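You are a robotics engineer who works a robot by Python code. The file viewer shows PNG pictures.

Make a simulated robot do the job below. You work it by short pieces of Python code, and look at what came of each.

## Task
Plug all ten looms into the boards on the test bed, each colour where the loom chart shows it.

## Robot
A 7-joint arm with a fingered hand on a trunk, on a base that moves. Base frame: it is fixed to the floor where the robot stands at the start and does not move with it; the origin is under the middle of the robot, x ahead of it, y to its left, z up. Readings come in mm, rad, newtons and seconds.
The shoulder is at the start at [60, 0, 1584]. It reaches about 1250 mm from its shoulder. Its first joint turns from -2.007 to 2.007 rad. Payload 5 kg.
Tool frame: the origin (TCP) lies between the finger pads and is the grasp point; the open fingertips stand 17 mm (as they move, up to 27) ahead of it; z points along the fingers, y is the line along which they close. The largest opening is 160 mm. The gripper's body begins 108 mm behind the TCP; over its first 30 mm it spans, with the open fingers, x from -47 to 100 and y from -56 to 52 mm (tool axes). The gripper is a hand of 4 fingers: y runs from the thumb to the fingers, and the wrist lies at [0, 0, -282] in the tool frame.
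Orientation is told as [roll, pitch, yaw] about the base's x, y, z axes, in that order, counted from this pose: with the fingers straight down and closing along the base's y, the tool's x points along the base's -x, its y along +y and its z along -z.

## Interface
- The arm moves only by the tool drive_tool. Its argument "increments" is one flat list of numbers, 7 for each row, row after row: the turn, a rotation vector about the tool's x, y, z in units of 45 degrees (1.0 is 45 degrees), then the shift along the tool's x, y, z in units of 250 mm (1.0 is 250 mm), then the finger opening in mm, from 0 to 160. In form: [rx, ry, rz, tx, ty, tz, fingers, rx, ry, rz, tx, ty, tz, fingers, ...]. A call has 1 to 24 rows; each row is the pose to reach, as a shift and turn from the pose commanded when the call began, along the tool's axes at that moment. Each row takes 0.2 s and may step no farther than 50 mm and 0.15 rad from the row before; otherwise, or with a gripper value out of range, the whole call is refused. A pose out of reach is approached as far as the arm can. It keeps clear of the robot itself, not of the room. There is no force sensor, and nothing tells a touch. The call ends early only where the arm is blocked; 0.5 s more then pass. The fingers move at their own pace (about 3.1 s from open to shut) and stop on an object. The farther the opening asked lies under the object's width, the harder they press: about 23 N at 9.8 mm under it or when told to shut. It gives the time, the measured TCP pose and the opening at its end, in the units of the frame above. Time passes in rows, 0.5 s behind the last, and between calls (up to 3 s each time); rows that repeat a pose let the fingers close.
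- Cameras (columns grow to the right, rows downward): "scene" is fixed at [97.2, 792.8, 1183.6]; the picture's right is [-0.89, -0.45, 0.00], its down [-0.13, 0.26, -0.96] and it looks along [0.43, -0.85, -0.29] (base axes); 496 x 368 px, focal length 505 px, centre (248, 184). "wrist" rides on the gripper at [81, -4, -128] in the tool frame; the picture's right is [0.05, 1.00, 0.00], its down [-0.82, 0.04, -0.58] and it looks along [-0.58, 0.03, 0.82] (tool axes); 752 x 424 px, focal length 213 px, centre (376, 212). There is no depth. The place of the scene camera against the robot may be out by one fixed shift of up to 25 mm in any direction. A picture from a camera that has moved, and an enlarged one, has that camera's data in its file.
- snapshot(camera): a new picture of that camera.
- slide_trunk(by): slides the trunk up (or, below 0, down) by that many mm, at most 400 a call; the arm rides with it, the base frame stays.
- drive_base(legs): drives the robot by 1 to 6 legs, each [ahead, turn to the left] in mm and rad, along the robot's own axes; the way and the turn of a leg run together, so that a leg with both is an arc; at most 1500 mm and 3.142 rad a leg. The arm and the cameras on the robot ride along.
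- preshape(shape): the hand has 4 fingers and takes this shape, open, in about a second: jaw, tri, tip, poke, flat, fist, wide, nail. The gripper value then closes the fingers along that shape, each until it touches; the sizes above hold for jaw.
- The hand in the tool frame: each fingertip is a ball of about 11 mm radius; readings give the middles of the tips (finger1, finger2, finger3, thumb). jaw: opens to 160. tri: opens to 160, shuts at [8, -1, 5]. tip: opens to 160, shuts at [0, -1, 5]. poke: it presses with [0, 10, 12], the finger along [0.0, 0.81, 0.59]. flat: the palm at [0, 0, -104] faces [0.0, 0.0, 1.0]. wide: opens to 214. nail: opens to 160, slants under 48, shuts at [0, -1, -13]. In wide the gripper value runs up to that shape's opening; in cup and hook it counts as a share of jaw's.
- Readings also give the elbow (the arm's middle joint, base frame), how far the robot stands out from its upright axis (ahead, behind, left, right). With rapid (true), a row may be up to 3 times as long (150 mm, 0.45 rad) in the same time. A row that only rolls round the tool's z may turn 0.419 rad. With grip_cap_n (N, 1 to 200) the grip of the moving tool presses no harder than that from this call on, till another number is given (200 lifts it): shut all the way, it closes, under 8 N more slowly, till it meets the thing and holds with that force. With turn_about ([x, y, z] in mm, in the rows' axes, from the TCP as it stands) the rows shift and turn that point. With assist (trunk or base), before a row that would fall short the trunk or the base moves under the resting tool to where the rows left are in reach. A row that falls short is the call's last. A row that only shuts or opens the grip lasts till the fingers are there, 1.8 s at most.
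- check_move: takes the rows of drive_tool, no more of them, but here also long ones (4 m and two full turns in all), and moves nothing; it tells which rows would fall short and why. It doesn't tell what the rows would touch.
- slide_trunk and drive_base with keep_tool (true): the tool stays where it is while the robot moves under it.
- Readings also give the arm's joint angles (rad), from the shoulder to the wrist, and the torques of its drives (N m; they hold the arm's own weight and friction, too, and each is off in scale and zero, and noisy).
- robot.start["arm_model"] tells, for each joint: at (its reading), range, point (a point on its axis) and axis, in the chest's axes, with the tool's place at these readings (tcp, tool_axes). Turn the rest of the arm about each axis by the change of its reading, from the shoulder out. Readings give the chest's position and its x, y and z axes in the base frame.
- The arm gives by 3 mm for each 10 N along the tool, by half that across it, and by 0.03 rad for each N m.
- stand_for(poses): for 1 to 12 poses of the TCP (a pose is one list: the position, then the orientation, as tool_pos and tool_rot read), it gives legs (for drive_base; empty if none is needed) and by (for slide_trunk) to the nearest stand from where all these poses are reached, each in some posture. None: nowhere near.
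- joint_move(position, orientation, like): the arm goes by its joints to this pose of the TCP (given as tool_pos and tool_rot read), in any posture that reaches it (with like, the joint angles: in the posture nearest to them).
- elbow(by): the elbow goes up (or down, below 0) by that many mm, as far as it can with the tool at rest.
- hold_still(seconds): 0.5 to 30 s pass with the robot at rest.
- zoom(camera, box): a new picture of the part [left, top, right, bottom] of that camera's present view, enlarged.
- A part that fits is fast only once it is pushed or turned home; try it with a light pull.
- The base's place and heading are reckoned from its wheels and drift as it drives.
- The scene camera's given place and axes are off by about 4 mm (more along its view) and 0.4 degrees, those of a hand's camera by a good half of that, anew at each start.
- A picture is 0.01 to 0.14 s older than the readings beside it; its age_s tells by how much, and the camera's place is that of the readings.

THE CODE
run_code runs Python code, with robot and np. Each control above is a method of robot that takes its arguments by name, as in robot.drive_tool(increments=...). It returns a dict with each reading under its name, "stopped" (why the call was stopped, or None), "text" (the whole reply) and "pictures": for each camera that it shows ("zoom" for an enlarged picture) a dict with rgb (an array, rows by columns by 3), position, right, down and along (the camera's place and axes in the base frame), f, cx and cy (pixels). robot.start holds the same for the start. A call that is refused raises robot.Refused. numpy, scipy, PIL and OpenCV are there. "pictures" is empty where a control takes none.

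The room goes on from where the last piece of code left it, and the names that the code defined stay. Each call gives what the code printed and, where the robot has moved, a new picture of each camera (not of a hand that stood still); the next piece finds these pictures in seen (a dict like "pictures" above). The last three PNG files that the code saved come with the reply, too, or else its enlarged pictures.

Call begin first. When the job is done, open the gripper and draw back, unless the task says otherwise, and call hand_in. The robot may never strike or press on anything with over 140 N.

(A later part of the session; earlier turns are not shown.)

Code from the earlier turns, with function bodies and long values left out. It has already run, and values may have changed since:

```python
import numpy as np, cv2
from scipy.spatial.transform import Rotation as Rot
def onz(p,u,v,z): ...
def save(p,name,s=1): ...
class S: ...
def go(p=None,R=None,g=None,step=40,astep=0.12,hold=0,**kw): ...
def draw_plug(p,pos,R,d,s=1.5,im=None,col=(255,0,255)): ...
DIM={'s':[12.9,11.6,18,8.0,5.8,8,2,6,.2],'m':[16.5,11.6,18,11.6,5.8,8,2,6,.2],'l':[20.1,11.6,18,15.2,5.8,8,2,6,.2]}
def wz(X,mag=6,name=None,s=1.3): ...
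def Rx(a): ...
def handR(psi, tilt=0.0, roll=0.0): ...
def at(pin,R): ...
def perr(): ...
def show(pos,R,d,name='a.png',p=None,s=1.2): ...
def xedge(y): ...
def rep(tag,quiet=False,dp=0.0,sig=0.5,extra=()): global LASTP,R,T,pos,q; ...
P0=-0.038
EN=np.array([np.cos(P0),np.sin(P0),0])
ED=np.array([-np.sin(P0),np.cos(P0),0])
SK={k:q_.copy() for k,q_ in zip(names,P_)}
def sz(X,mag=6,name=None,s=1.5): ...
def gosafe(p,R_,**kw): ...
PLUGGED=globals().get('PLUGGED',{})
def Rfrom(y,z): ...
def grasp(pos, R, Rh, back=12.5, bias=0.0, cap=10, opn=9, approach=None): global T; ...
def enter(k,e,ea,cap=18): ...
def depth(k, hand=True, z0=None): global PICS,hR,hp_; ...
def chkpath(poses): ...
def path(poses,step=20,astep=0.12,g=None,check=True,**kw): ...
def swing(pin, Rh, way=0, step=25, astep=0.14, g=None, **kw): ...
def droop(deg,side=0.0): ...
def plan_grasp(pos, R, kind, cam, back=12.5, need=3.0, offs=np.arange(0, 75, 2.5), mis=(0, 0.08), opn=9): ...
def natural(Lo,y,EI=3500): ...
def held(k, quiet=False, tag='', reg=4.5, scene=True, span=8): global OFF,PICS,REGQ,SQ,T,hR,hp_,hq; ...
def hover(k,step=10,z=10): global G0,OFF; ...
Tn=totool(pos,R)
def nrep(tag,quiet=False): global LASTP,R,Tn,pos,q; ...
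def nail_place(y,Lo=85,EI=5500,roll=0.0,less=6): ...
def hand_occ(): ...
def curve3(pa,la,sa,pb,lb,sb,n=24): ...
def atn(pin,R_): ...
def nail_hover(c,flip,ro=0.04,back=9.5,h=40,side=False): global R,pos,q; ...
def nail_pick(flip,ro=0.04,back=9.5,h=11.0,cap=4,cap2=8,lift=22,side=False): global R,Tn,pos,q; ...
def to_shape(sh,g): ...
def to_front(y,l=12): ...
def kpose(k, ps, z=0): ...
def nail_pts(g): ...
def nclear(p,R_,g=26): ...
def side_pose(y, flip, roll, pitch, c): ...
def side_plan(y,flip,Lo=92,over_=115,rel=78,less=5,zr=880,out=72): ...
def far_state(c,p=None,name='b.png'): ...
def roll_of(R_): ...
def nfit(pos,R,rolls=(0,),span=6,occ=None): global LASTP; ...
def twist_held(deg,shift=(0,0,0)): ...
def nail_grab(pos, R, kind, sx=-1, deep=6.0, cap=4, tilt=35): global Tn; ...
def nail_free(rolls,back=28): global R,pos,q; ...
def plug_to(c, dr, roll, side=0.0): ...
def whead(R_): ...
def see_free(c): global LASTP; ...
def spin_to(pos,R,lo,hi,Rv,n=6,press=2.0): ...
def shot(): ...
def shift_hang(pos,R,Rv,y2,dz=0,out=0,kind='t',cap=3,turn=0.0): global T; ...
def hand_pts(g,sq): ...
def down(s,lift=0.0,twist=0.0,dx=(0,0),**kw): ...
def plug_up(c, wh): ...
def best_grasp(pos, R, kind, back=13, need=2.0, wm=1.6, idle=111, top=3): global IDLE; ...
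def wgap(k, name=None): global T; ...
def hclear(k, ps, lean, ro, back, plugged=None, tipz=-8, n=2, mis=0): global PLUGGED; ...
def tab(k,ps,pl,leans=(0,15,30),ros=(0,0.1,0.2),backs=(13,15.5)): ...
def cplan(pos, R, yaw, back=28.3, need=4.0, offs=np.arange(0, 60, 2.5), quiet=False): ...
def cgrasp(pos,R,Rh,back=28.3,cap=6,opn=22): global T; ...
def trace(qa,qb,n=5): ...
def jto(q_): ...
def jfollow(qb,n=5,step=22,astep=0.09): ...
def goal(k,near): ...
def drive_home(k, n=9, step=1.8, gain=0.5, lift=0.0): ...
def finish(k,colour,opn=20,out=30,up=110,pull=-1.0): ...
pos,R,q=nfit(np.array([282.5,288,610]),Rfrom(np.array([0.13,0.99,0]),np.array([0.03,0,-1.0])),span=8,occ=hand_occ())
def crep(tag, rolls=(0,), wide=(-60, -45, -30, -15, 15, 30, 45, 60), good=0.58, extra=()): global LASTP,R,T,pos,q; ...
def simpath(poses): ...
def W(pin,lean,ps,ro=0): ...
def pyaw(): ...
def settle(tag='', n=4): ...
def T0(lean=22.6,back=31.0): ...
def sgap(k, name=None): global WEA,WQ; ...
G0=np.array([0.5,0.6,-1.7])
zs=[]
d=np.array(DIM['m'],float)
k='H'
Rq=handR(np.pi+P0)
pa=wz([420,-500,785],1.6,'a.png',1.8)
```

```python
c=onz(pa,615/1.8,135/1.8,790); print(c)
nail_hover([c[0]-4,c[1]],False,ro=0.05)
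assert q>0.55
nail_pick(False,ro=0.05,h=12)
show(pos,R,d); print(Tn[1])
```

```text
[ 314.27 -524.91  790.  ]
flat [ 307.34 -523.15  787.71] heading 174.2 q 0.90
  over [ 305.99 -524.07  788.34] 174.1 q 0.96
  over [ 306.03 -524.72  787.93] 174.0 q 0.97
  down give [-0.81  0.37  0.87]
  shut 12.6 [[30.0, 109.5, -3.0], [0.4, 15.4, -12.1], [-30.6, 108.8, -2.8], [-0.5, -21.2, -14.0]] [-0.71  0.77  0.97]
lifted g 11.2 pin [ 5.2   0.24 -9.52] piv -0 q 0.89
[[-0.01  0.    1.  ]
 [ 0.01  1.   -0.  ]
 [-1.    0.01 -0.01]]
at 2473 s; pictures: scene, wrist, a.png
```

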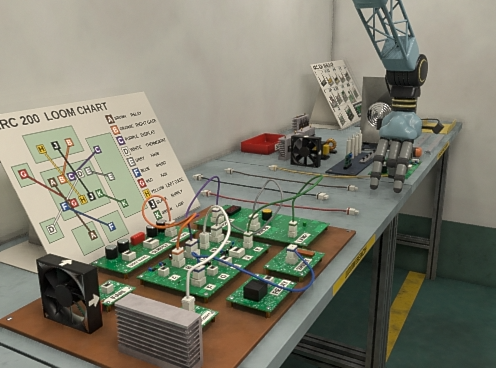

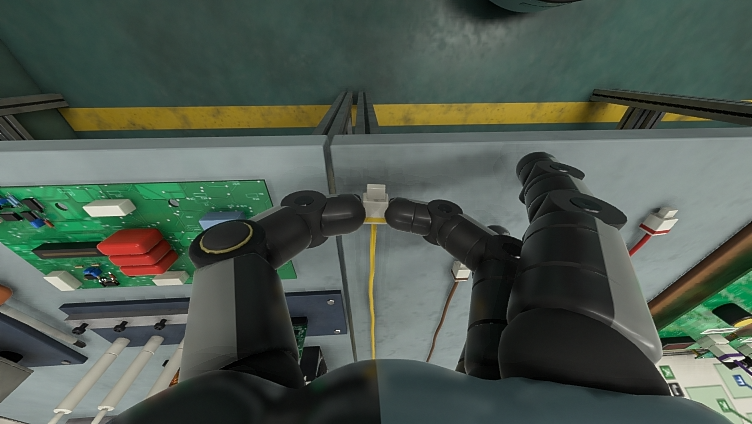

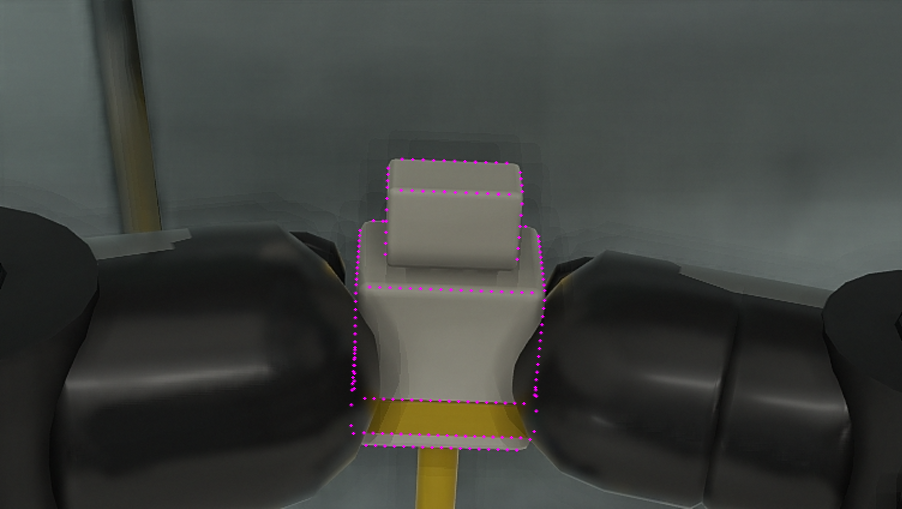

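```python
y=-490; Rq=handR(np.pi+P0,0,0.02)
path([(atn([xedge(y)-62,y,815],Rq),Rq)],step=10,astep=0.05,allow=-30); nrep('out'); print(S.r['joint angles'])
p_,n_,dr=natural(95,y,5500); n2=droop(dr-6); Rq2=Rfrom(ED,n2)@Tn[1].T; pq=p_-18*n_+18*n2-Rq2@Tn[0]; print(Rq2,pq)
mid=Rot.from_matrix([S.cR,Rq2]).mean().as_matrix(); ps_=[((S.cp+pq)/2-EN*14,mid),(pq,Rq2),(pq-35*Rq2[:,2],Rq2)]; simpath(ps_); print(chkpath(ps_)[:300])
```

```text
out g 11.2 pin [ 5.26  0.22 -9.5 ] piv -0 q 0.93
[0.248, 1.51, -0.862, 1.773, -1.508, -0.885, -0.435]
[[-0.5   0.03  0.87]
 [ 0.02  1.   -0.02]
 [-0.87  0.01 -0.5 ]] [ 232.41 -488.53  695.2 ]
   [ 217. -488.  745.] [ 0.43  1.68 -0.81  1.84 -0.86 -1.31 -1.  ] 
   [ 237. -489.  693.] [ 0.59  1.95 -0.73  1.59 -0.52 -1.75 -1.14] 
   [ 206. -488.  710.] [ 0.62  1.93 -0.75  1.64 -0.55 -1.81 -1.17] 
every row is in reach
fingertips at the last pose, as now bent (base frame): [[194.0, -391.0, 685.0], [194.0, -471.0, 718.0], [225.0, -392.0, 737.0], [192.0, -506.0, 718.0]]
at 2475 s; pictures: scene, wrist, 3271_zoom.png
```

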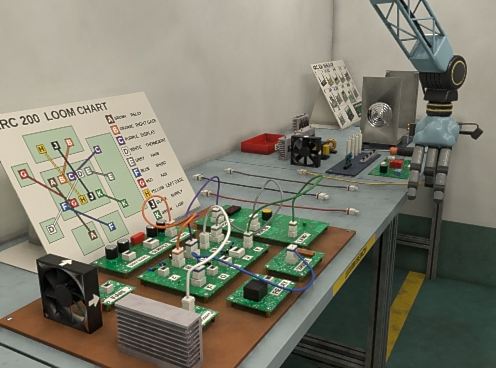

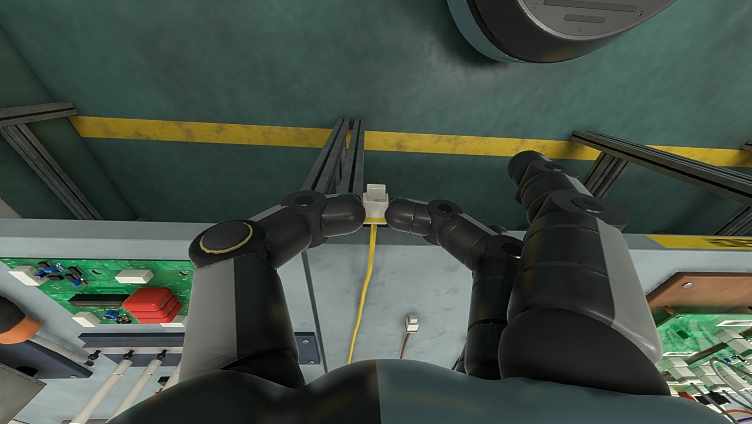

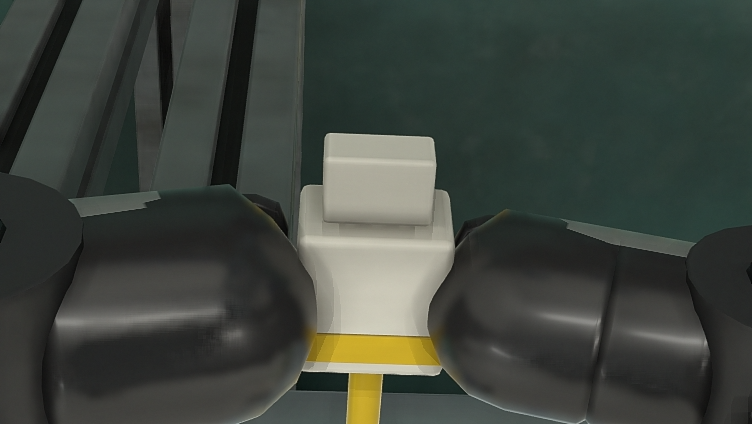

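```python
p_,n_=nail_place(y,Lo=95)
pos,R,q=nfit(p_,Rfrom(ED,n_),span=14); print(xedge(pos[1])-pos[0],S.r['joint angles']); HP,HR=pos.copy(),R.copy(); assert q>0.5
path([W([xedge(y)-130,y,760],30,178),W([xedge(y)-150,y,850],14,178)],step=15,astep=0.08,allow=-10)
to_shape('tip',d[0]+10); print(S.r['joint angles'])
path([W([xedge(y)-100,y,790],8,178),W([xedge(y)-98,y,725],6,178)],step=18); go(hold=2,quiet=True); print(S.r['joint angles'])
pos,R,q=nfit(HP,HR,span=10,occ=hand_occ()); show(pos,R,d)
Rg=plan_grasp(pos,R,'w',-1,back=13)
tab('H',0,[],leans=(5,15,25),ros=(0,0.05,0.1),backs=(13,))
```

```text
natural [ 223.42 -489.72  689.47] 66 hand z [ 0.87 -0.02 -0.5 ] [(41.3, 'idle-30', 'bench')]
plug [ 222.07 -487.4   684.77] nose [-0.37  0.05 -0.93] roll 8 q 0.74
64.30029699490953 [0.806, 1.763, -0.55, 1.662, -0.829, -1.632, -1.384]
[0.393, 1.424, -0.892, 2.037, -1.211, -1.098, -0.963]
[0.323, 1.592, -0.808, 1.796, -1.239, -0.902, -0.709]
plug [ 220.89 -487.53  683.75] nose [-0.37  0.04 -0.93] roll 7 q 0.85
plan: off 15.0 mis -0.08 (4.0, 'idle-30', 'bench') heading 175 z [-0.11  0.01 -0.99]
H 0 []
   back 13 lean 5 [(7.1, 'f2', 'J'), (6.8, 'th', 'G'), (6.2, 'th', 'G')]
   back 13 lean 15 [(4.8, 'idle+30', 'main'), (6.8, 'th', 'G'), (6.2, 'th', 'G')]
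   back 13 lean 25 [(-0.1, 'idle+30', 'main'), (4.7, 'idle+30', 'main'), (6.2, 'th', 'G')]
at 2495 s; pictures: scene, wrist, a.png
```

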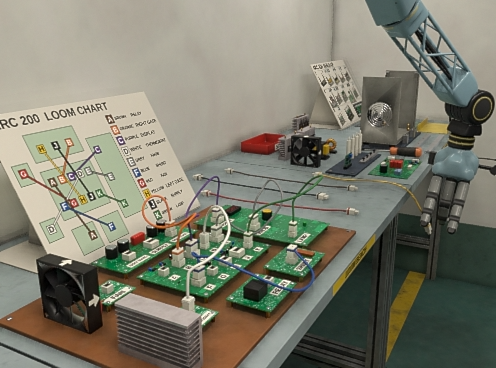

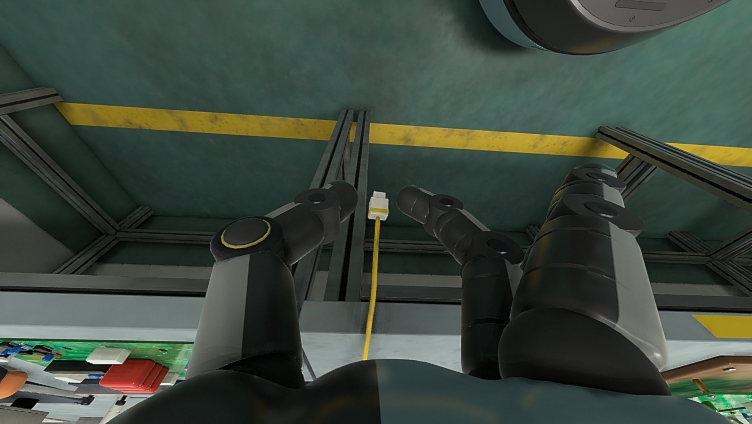

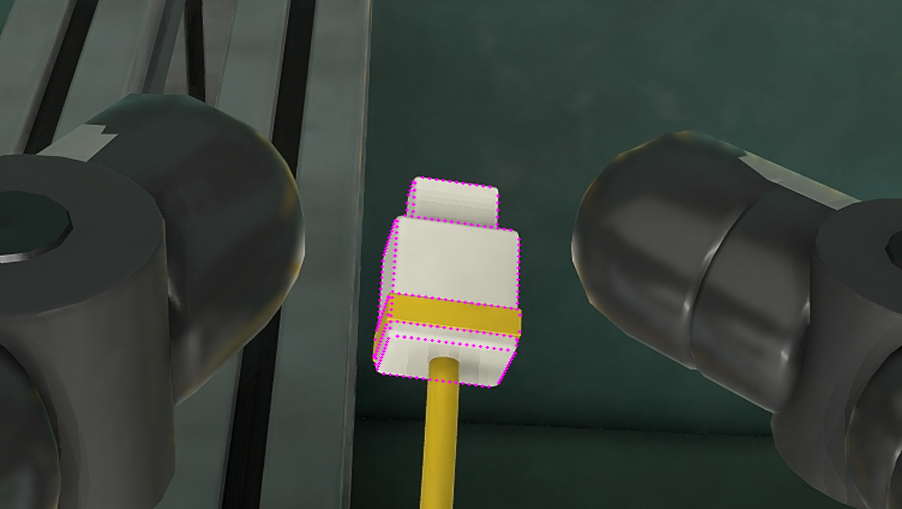

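```python
Rg=plan_grasp(pos,R,'w',-1,back=13.3,mis=(0.1,),need=3.5)
Rg=Rg@Rx(-0.03)
grasp(pos,R,Rg,back=13.3,cap=4); go(S.cp+[-6,0,3],step=4,quiet=True); go(g=0,hold=4,grip_cap_n=11,quiet=True); rep('cap11',sig=1.0)
show(pos,R,d); RhG=goal(k,0)
```

```text
plan: off 15.0 mis -0.1 (4.9, 'idle-30', 'bench') heading 176 z [-0.11  0.02 -0.99]
clear [(5.0, 'idle-30', 'bench'), (33.9, 'idle-30', 'beam')] [(5.3, 'idle-30', 'bench'), (33.7, 'idle-30', 'beam')]
plug [ 219.98 -487.73  685.13] nose [-0.36  0.04 -0.93] width [ 0.16  0.99 -0.02] q 0.84
around [  0.17  -0.17 -13.52] 0.83
closed g 11.4 pin [  0.85   0.25 -13.7 ] piv 75.5 wdir [-0.05  1.    0.08] q 0.85 idle [106.7  -0.5] [104.6  -1.1]
cap11 g 10.9 pin [  0.94   0.27 -13.64] piv 75.2 wdir [-0.04  1.    0.07] q 0.85 idle [95.6  4.1] [95.8  4.9]
heading 1 z [-0.25 -0.06 -0.97] [(7.3, 'th', 'G'), (8.1, 'f2', 'J'), (8.2, 'idle+30', 'parts1')]
at 2502 s; pictures: scene, wrist, a.png
```

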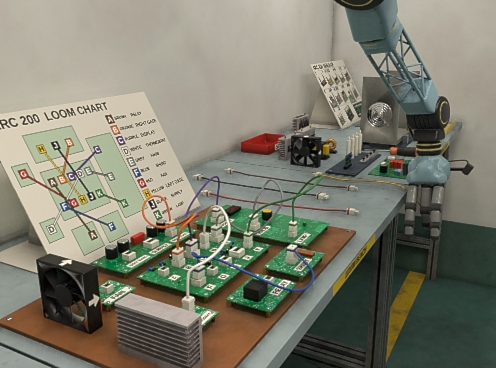

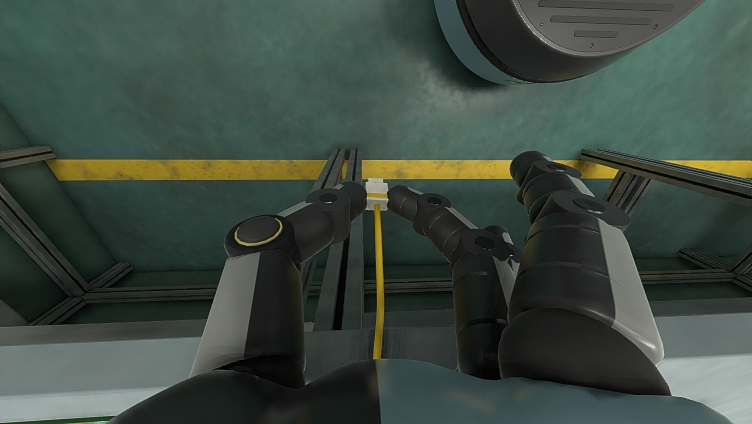

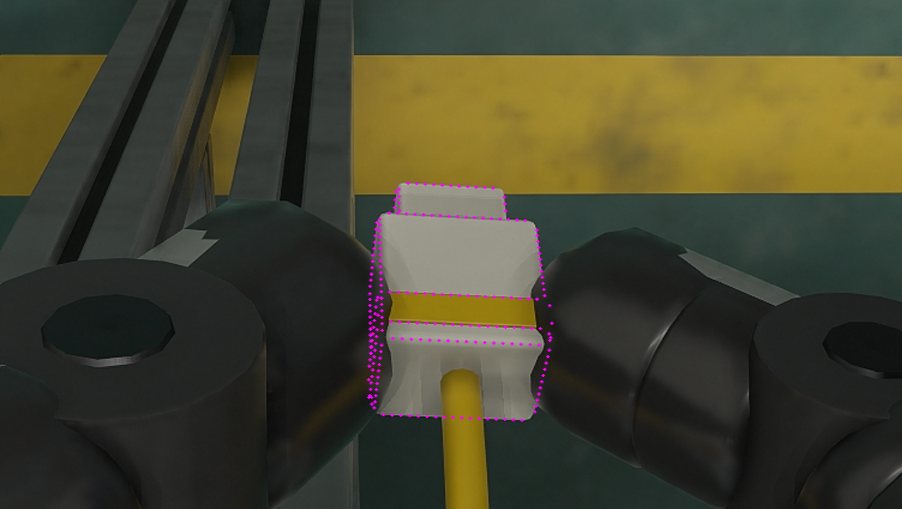

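```python
path([W([212,y,770],5,178),W([240,y,900],8,178),W([400,y+25,1130],12,178)],step=18,astep=0.07); rep('lifted'); print(S.r['joint angles'])
C1=[W([370,-380,1160],12,205),W([330,-270,1160],12,240),W([300,-150,1160],12,270),W([300,0,1160],12,300),W([310,100,1130],12,330),(at([325,135,1050],RhG),RhG),(at([330,135,940],RhG),RhG)]
simpath(C1+[(at([481,127,900],RhG),RhG),(at([481,127,826],RhG),RhG)]); print(chkpath(C1+[(at([481,127,900],RhG),RhG),(at([481,127,826],RhG),RhG)])[:300])
pb=sz([430,-450,930],2,'b.png',1.6)
```

```text
lifted g 10.9 pin [  1.06   0.31 -13.68] piv 73.9 wdir [-0.04  1.    0.07] q 0.82 idle [95.3  5.5] [95.8  4.9]
[-0.014, 1.04, -1.152, 1.822, -1.817, -1.101, -0.105]
   [ 370. -380. 1160.] [-0.1   0.9  -1.17  1.98 -1.93 -1.12 -0.55] 
   [ 330. -270. 1160.] [-0.25  0.78 -1.16  2.14 -2.05 -1.08 -1.06] 
   [ 300. -150. 1160.] [-0.49  0.66 -1.15  2.29 -2.17 -0.99 -1.36] 
   [ 300.    0. 1160.] [-0.83  0.59 -1.11  2.33 -2.25 -0.93 -1.48] 
   [ 310.  100. 1130.] [-1.01  0.7  -1.04  2.26 -2.23 -0.95 -1.75] 
   [ 325.  135. 1050.] [-1.06  0.94 -0.96  2.14 -2.21 -0.96 -2.14] 
   [330. 135. 940.] [-1.02  1.17 -0.89  2.08 -1.95 -0.94 -2.28] 
   [481. 127. 900.] [-0.83  1.33 -0.9   1.66 -2.04 -1.08 -2.13] 
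   [481. 127. 826.] [-0.81  1.46 -0.87  1.59 -1.95 -1.05 -2.14] 
every row is in reach
fingertips at the last pose, as now bent (base frame): [[509.0, 37.0, 824.0], [477.0, 116.0, 826.0], [451.0, 35.0, 840.0], [476.0, 151.0, 826.0]]
at 2511 s; pictures: scene, wrist, b.png
```

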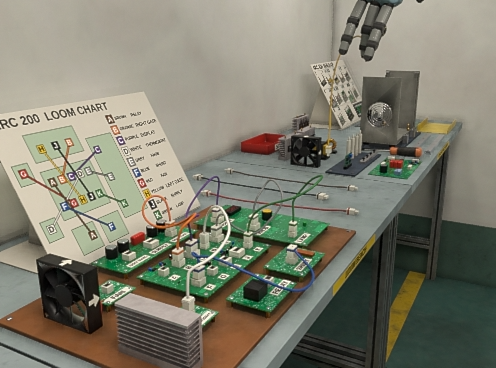

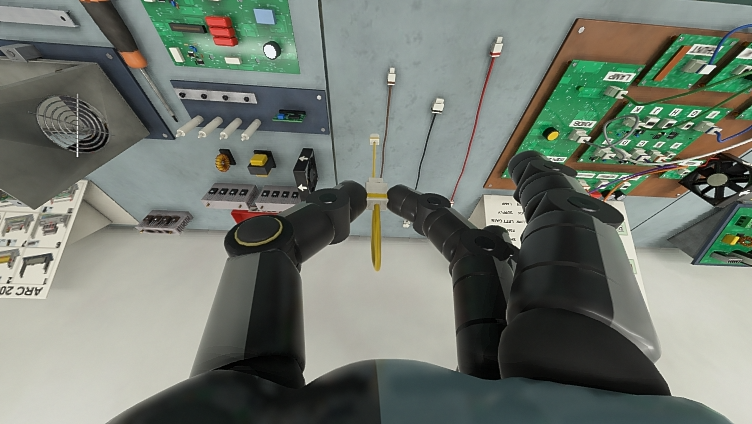

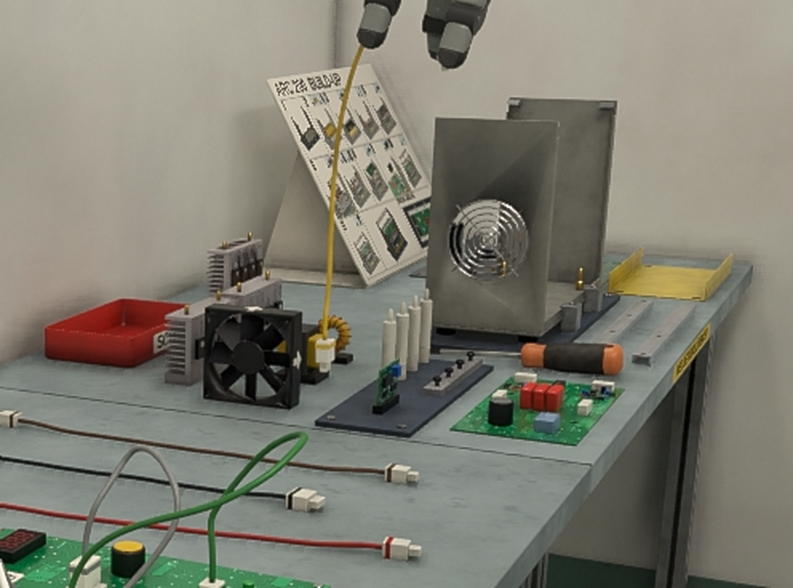

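```python
path(C1,step=20,astep=0.08); go(hold=4,quiet=True); rep('front'); print(S.r['joint angles'],S.r['elbow']); RhG=goal(k,0)
pa=wz([470,140,850],1.8,'a.png',1.6); pb=sz([450,160,850],2.6,'b.png',2.2)
```

```text
front g 10.8 pin [  0.83   0.41 -13.52] piv 72.6 wdir [-0.04  1.    0.07] q 0.97 idle [95.3  5.5] [95.8  4.9]
[-0.766, 0.955, -0.531, 2.077, -2.314, -0.649, -2.021] [210.2, 270.2, 1624.3]
heading 1 z [-0.3  -0.06 -0.95] [(7.4, 'th', 'G'), (7.6, 'idle+30', 'parts1'), (7.9, 'f2', 'J')]
at 2524 s; pictures: scene, wrist, a.png, b.png
```

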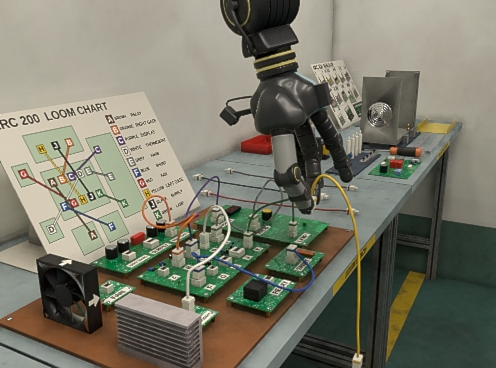

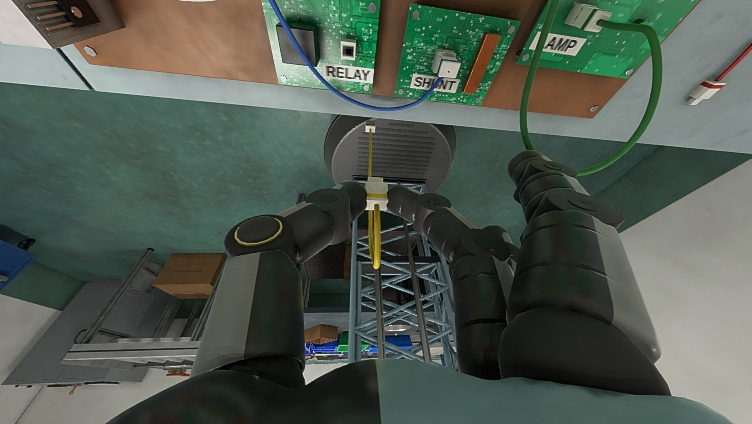

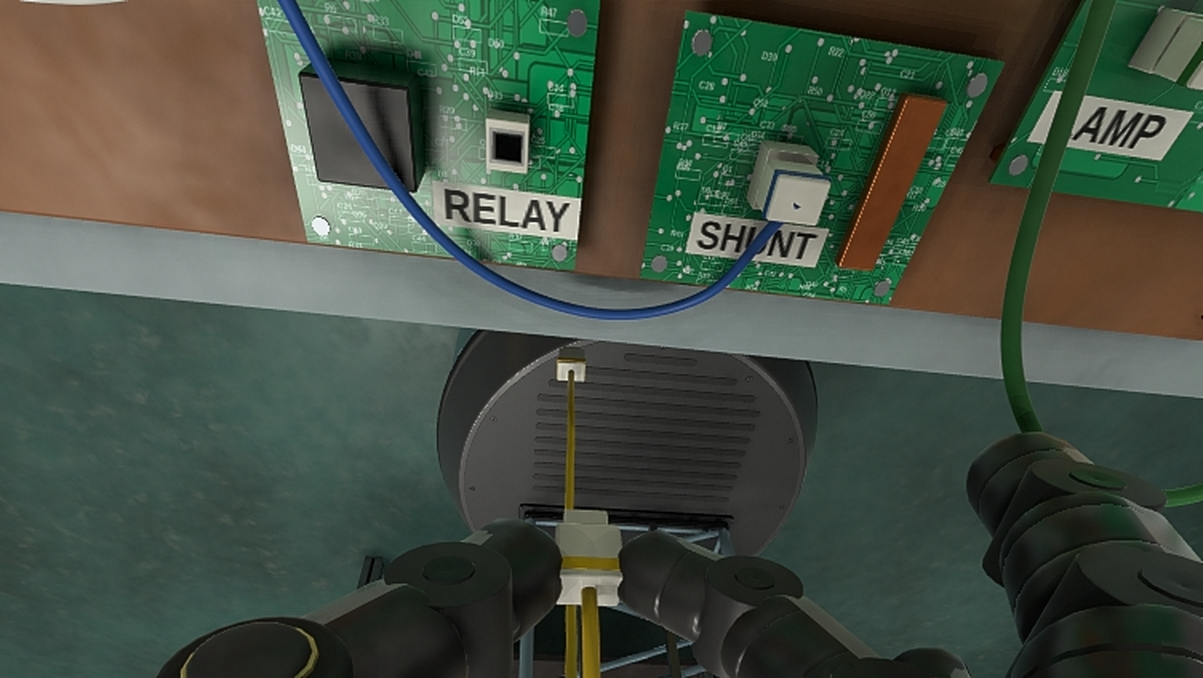

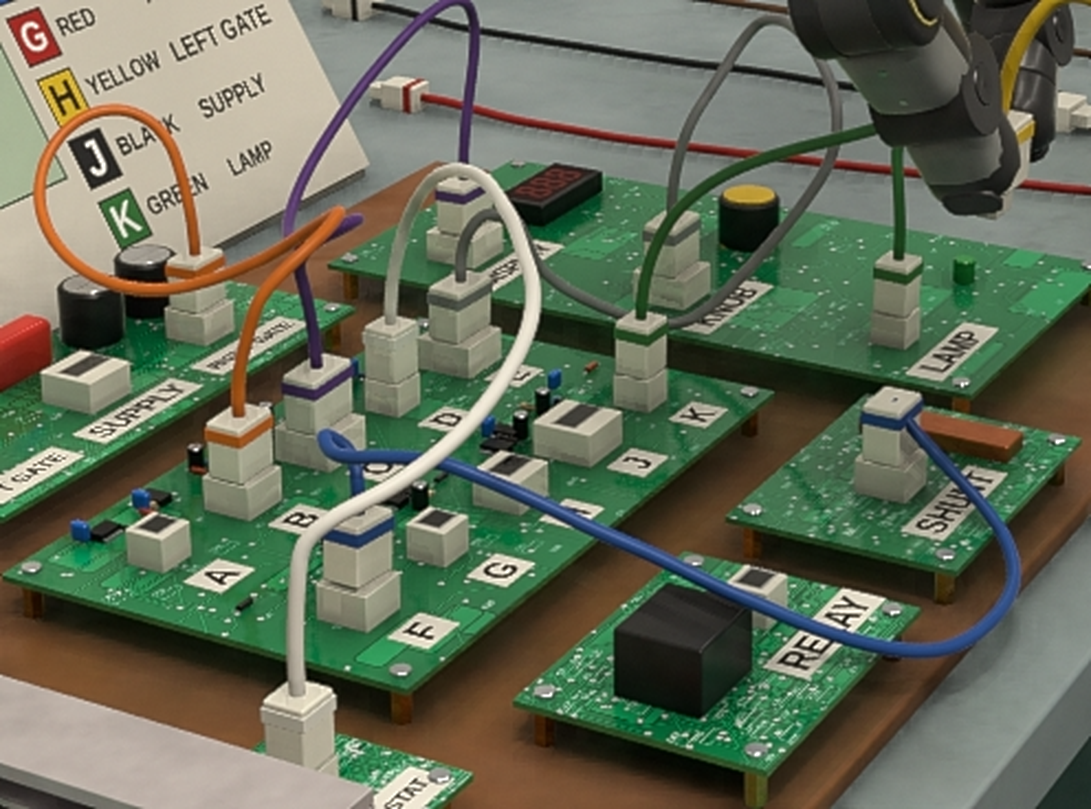

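```python
path([(at([420,138,950],RhG),RhG)],step=12); rep('in')
pa=wz([470,160,860],1.3,'a.png',1.8); pb=sz([470,160,850],2.6,'b.png',2.2)
```

```text
in g 10.8 pin [  0.79   0.42 -13.49] piv 72.6 wdir [-0.03  1.    0.07] q 0.96 idle [95.3  5.5] [95.8  4.9]
at 2527 s; pictures: scene, wrist, a.png, b.png
```

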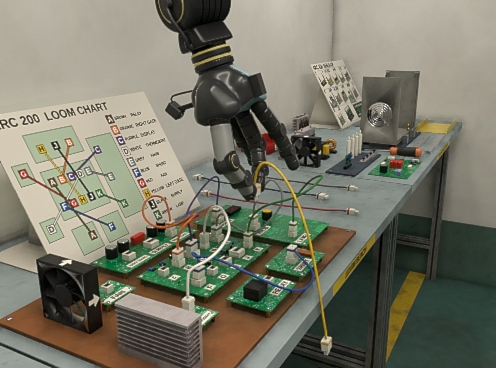

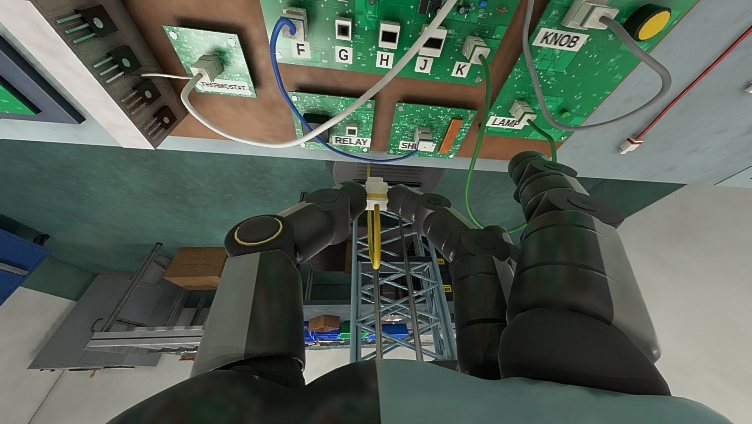

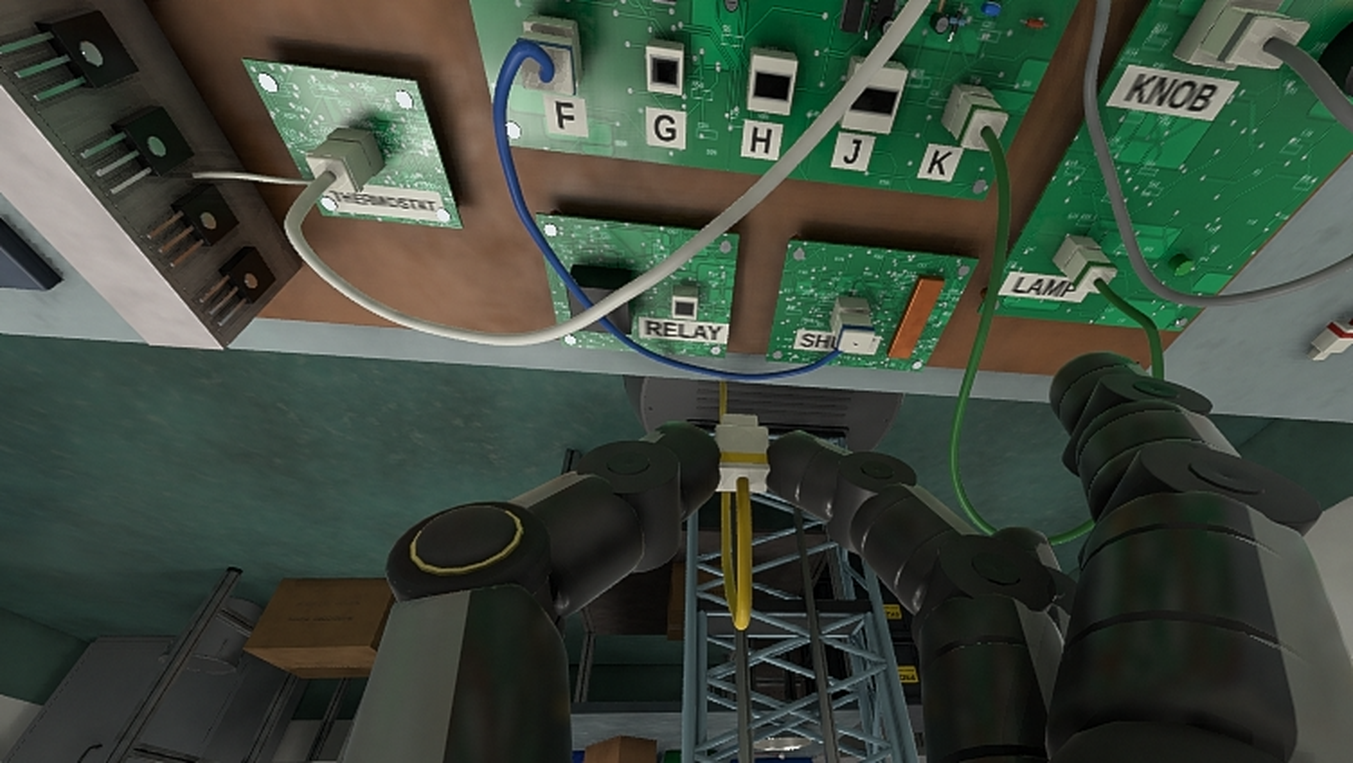

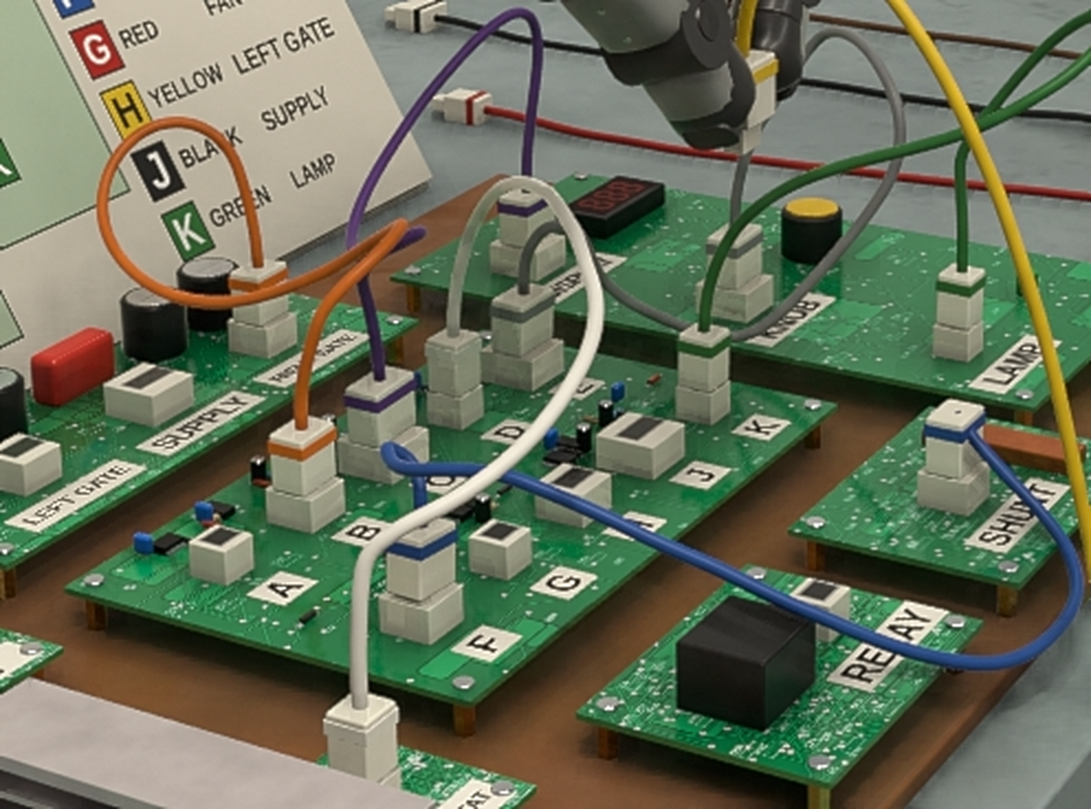

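```python
la=[(330,178),(300,205),(293,230),(315,270),(370,305),(450,333),(520,340),(570,325),(650,278),(720,223),(800,150),(870,70),(915,5)]
lb=[(360,703),(361,600),(368,555),(400,527),(460,495),(520,450),(570,380),(595,320),(592,265),(572,215),(550,190),(535,184)]
Pw=curve3(pa,la,1.8,pb,lb,2.2,n=14); print(Pw.round(0))
```

```text
length 293 gap mean 0.9 max 9.2
[[446. 294. 831.]
 [435. 307. 844.]
 [443. 295. 861.]
 [435. 284. 876.]
 [425. 265. 882.]
 [422. 244. 888.]
 [423. 223. 895.]
 [430. 202. 899.]
 [441. 182. 900.]
 [455. 165. 904.]
 [471. 149. 908.]
 [484. 132. 904.]
 [498. 116. 897.]
 [512. 100. 889.]]
at 2527 s; pictures: none, as the robot has not moved
```

```python
path([(at([392,150,915],RhG),RhG),(at([395,150,868],RhG),RhG),(at([450,135,862],RhG),RhG),(at([481,128,858],RhG),RhG)],step=8); rep('over'); print(perr())
pa=wz(SK[k]+[0,0,15],3,'a.png',1.4); pb=sz([480,140,850],3,'b.png',2)
```

```text
over g 10.8 pin [  0.7    0.42 -13.4 ] piv 72.5 wdir [-0.03  1.    0.07] q 0.87 idle [95.3  5.3] [95.8  4.9]
(array([ 0.22,  1.42, -1.92]), array([-0.,  0.,  0.]))
at 2533 s; pictures: scene, wrist, a.png, b.png
```

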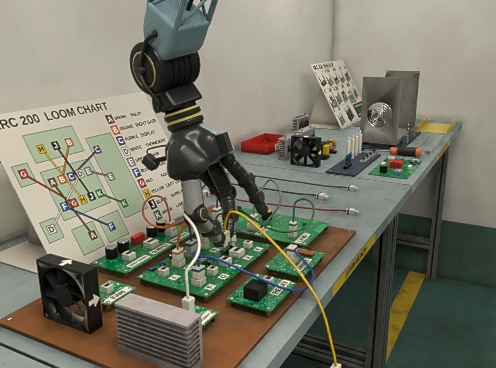

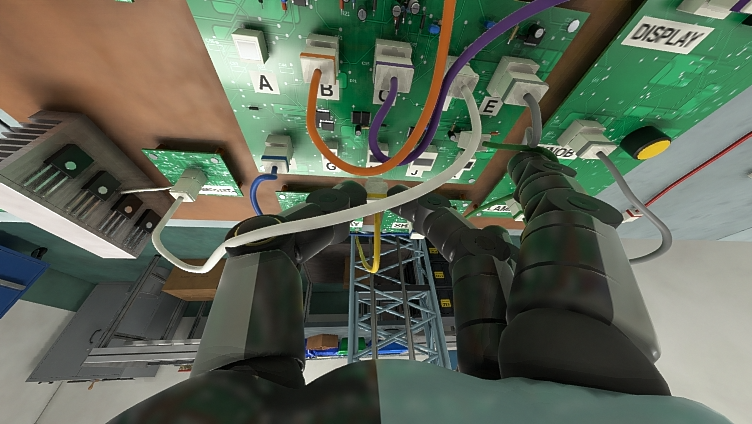

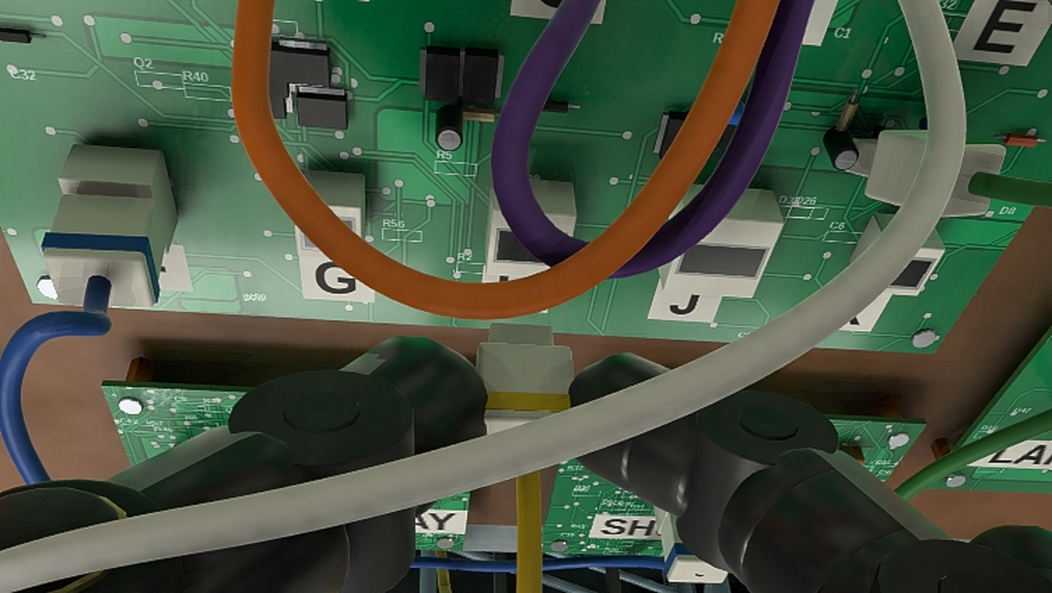

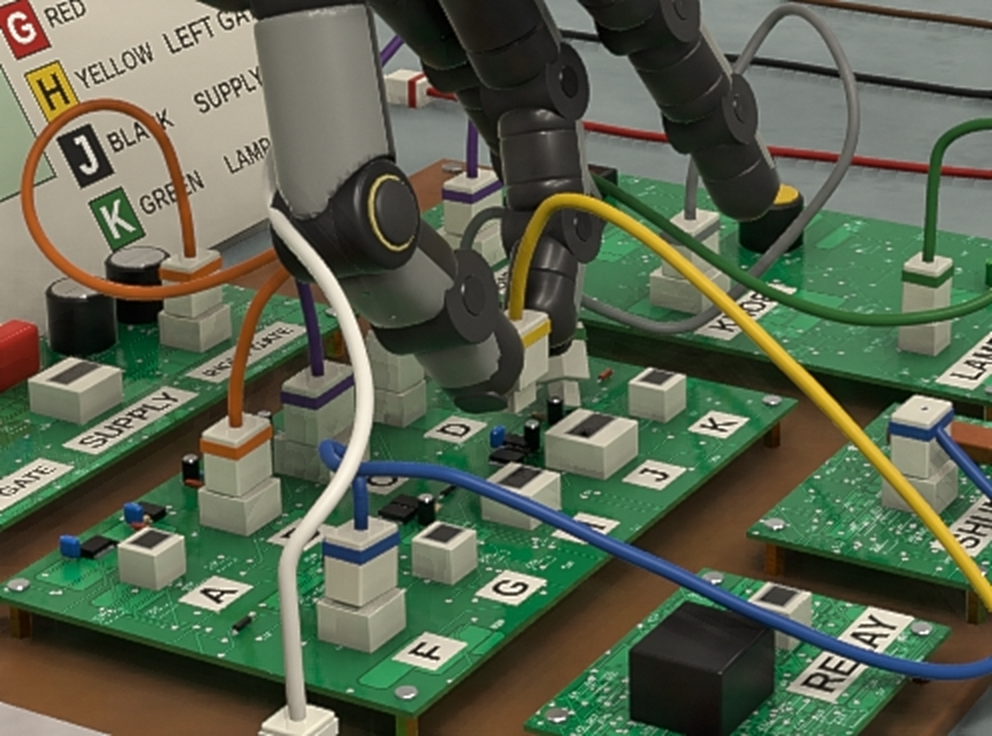

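```python
PLUGGED.pop('K')
pa=wz([505,45,835],3,'a.png',1.8); pb=sz([470,40,860],4,'b.png',2.4)
print(np.array([S.cp+S.cR@np.array(f) for f in S.r['fingertips']]).round(0))
```

```text
[[511.  33. 854.]
 [481. 112. 857.]
 [454.  32. 872.]
 [482. 146. 858.]]
at 2533 s; pictures: a.png, b.png
```

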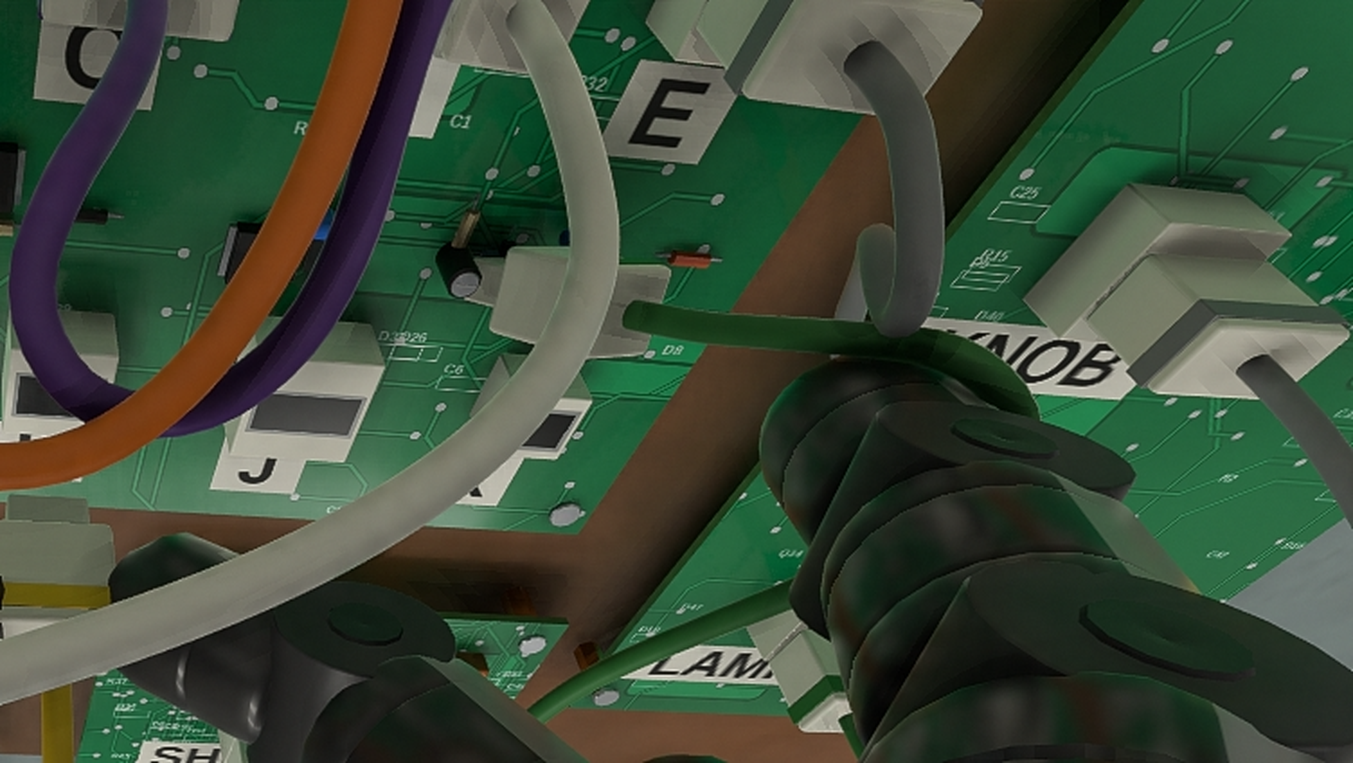

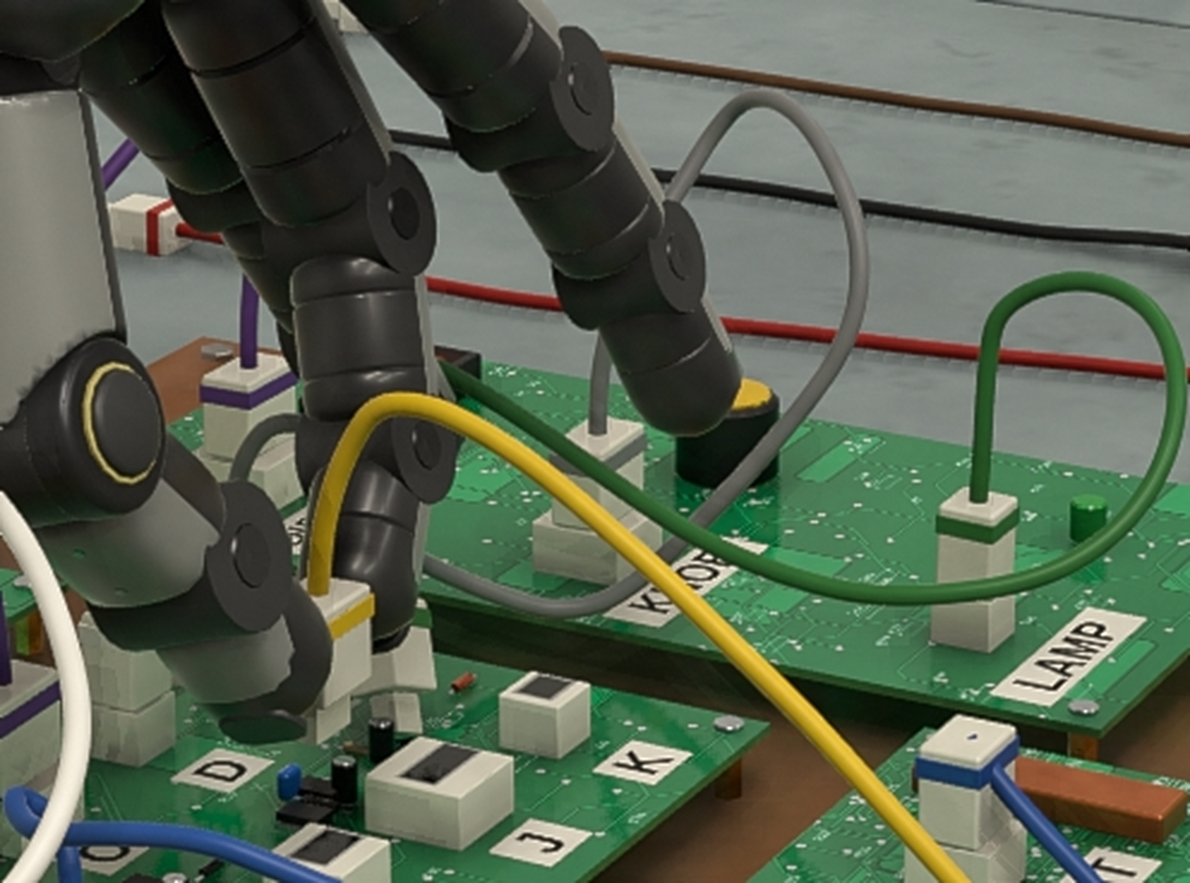

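```python
e,ea=hover(k,step=5,z=8)
e,ea=enter(k,e,ea,cap=15)
save(draw_plug(PICS[0],hp_,hR,d,1.2),'a.png'); save(draw_plug(PICS[1],hp_,hR,d,1.5),'b.png'); print(perr()[0]-G0)
```

```text
clear when home [(7.3, 'th', 'G'), (7.6, 'idle+30', 'parts1'), (7.8, 'f2', 'J')]
 tip [-0.36  1.02  6.07] ang [ 0.2  0.3 -0.5] q 0.52 reg 13 16 dq 1.71 pin [  0.74   0.39 -13.48] piv 73 OFF [ 0.16 -0.97  1.87] g 10.8
 tip [ 0.41 -0.1   4.3 ] ang [-0.2 -0.2 -0.3] q 0.50 reg 14 10 dq 1.69 pin [  0.86   0.43 -13.55] piv 73 OFF [-0.29 -0.86  1.99] g 10.8
 tip [0.   0.   2.06] ang [0. 0. 0.] q 0.35 reg 13 8 dq 1.56 pin [  0.86   0.43 -13.55] piv 73 OFF [-0.29 -0.86  1.44] g 11.0
Traceback (most recent call last):
  File "code425", line 2, in <module>
    e,ea=enter(k,e,ea,cap=15)
         ~~~~~^^^^^^^^^^^^^^^
AssertionError
at 2536 s; pictures: scene, wrist, 3337_zoom.png, 3339_zoom.png, 3340_zoom.png
```

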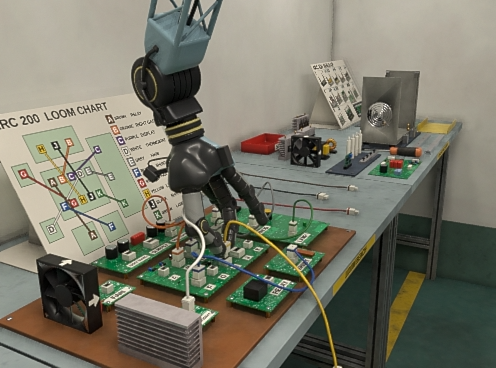

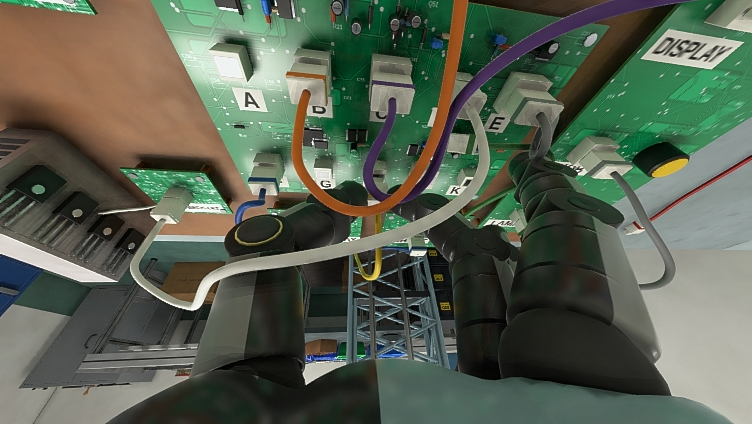

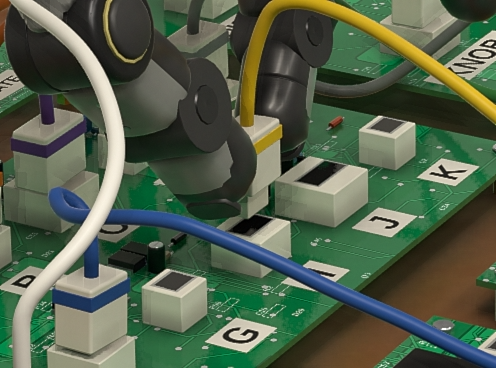

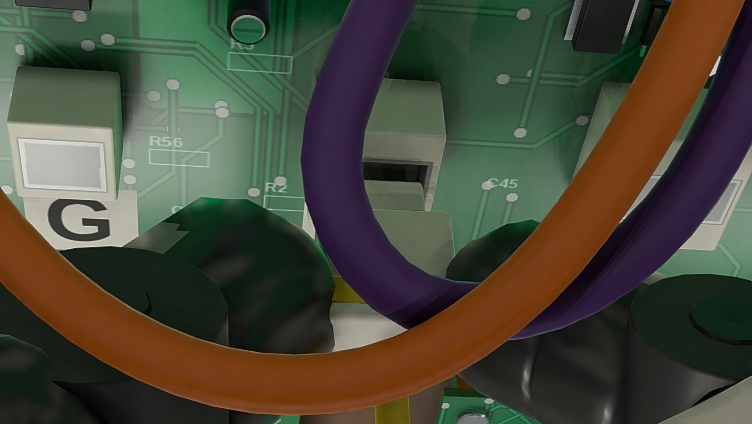

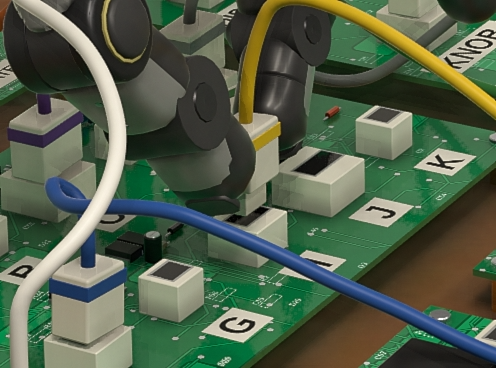

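```python
G0=perr()[0]
down(4.0); print(depth(k),perr()[0]-G0,S.g)
down(2.0); z,c=depth(k); print(z,c,perr()[0]-G0,S.g)
pa=wz(SK[k]+[0,0,6],6,'a.png',1.3); pb=sz(SK[k]+[0,0,10],6,'b.png',1.6)
```

```text
(np.float64(-0.75), np.float64(1.58)) [-0.79  0.51  1.6 ] 11.3
-2.0 1.55 [-1.3  -0.79  3.  ] 11.4
at 2539 s; pictures: scene, wrist, a.png, b.png
```

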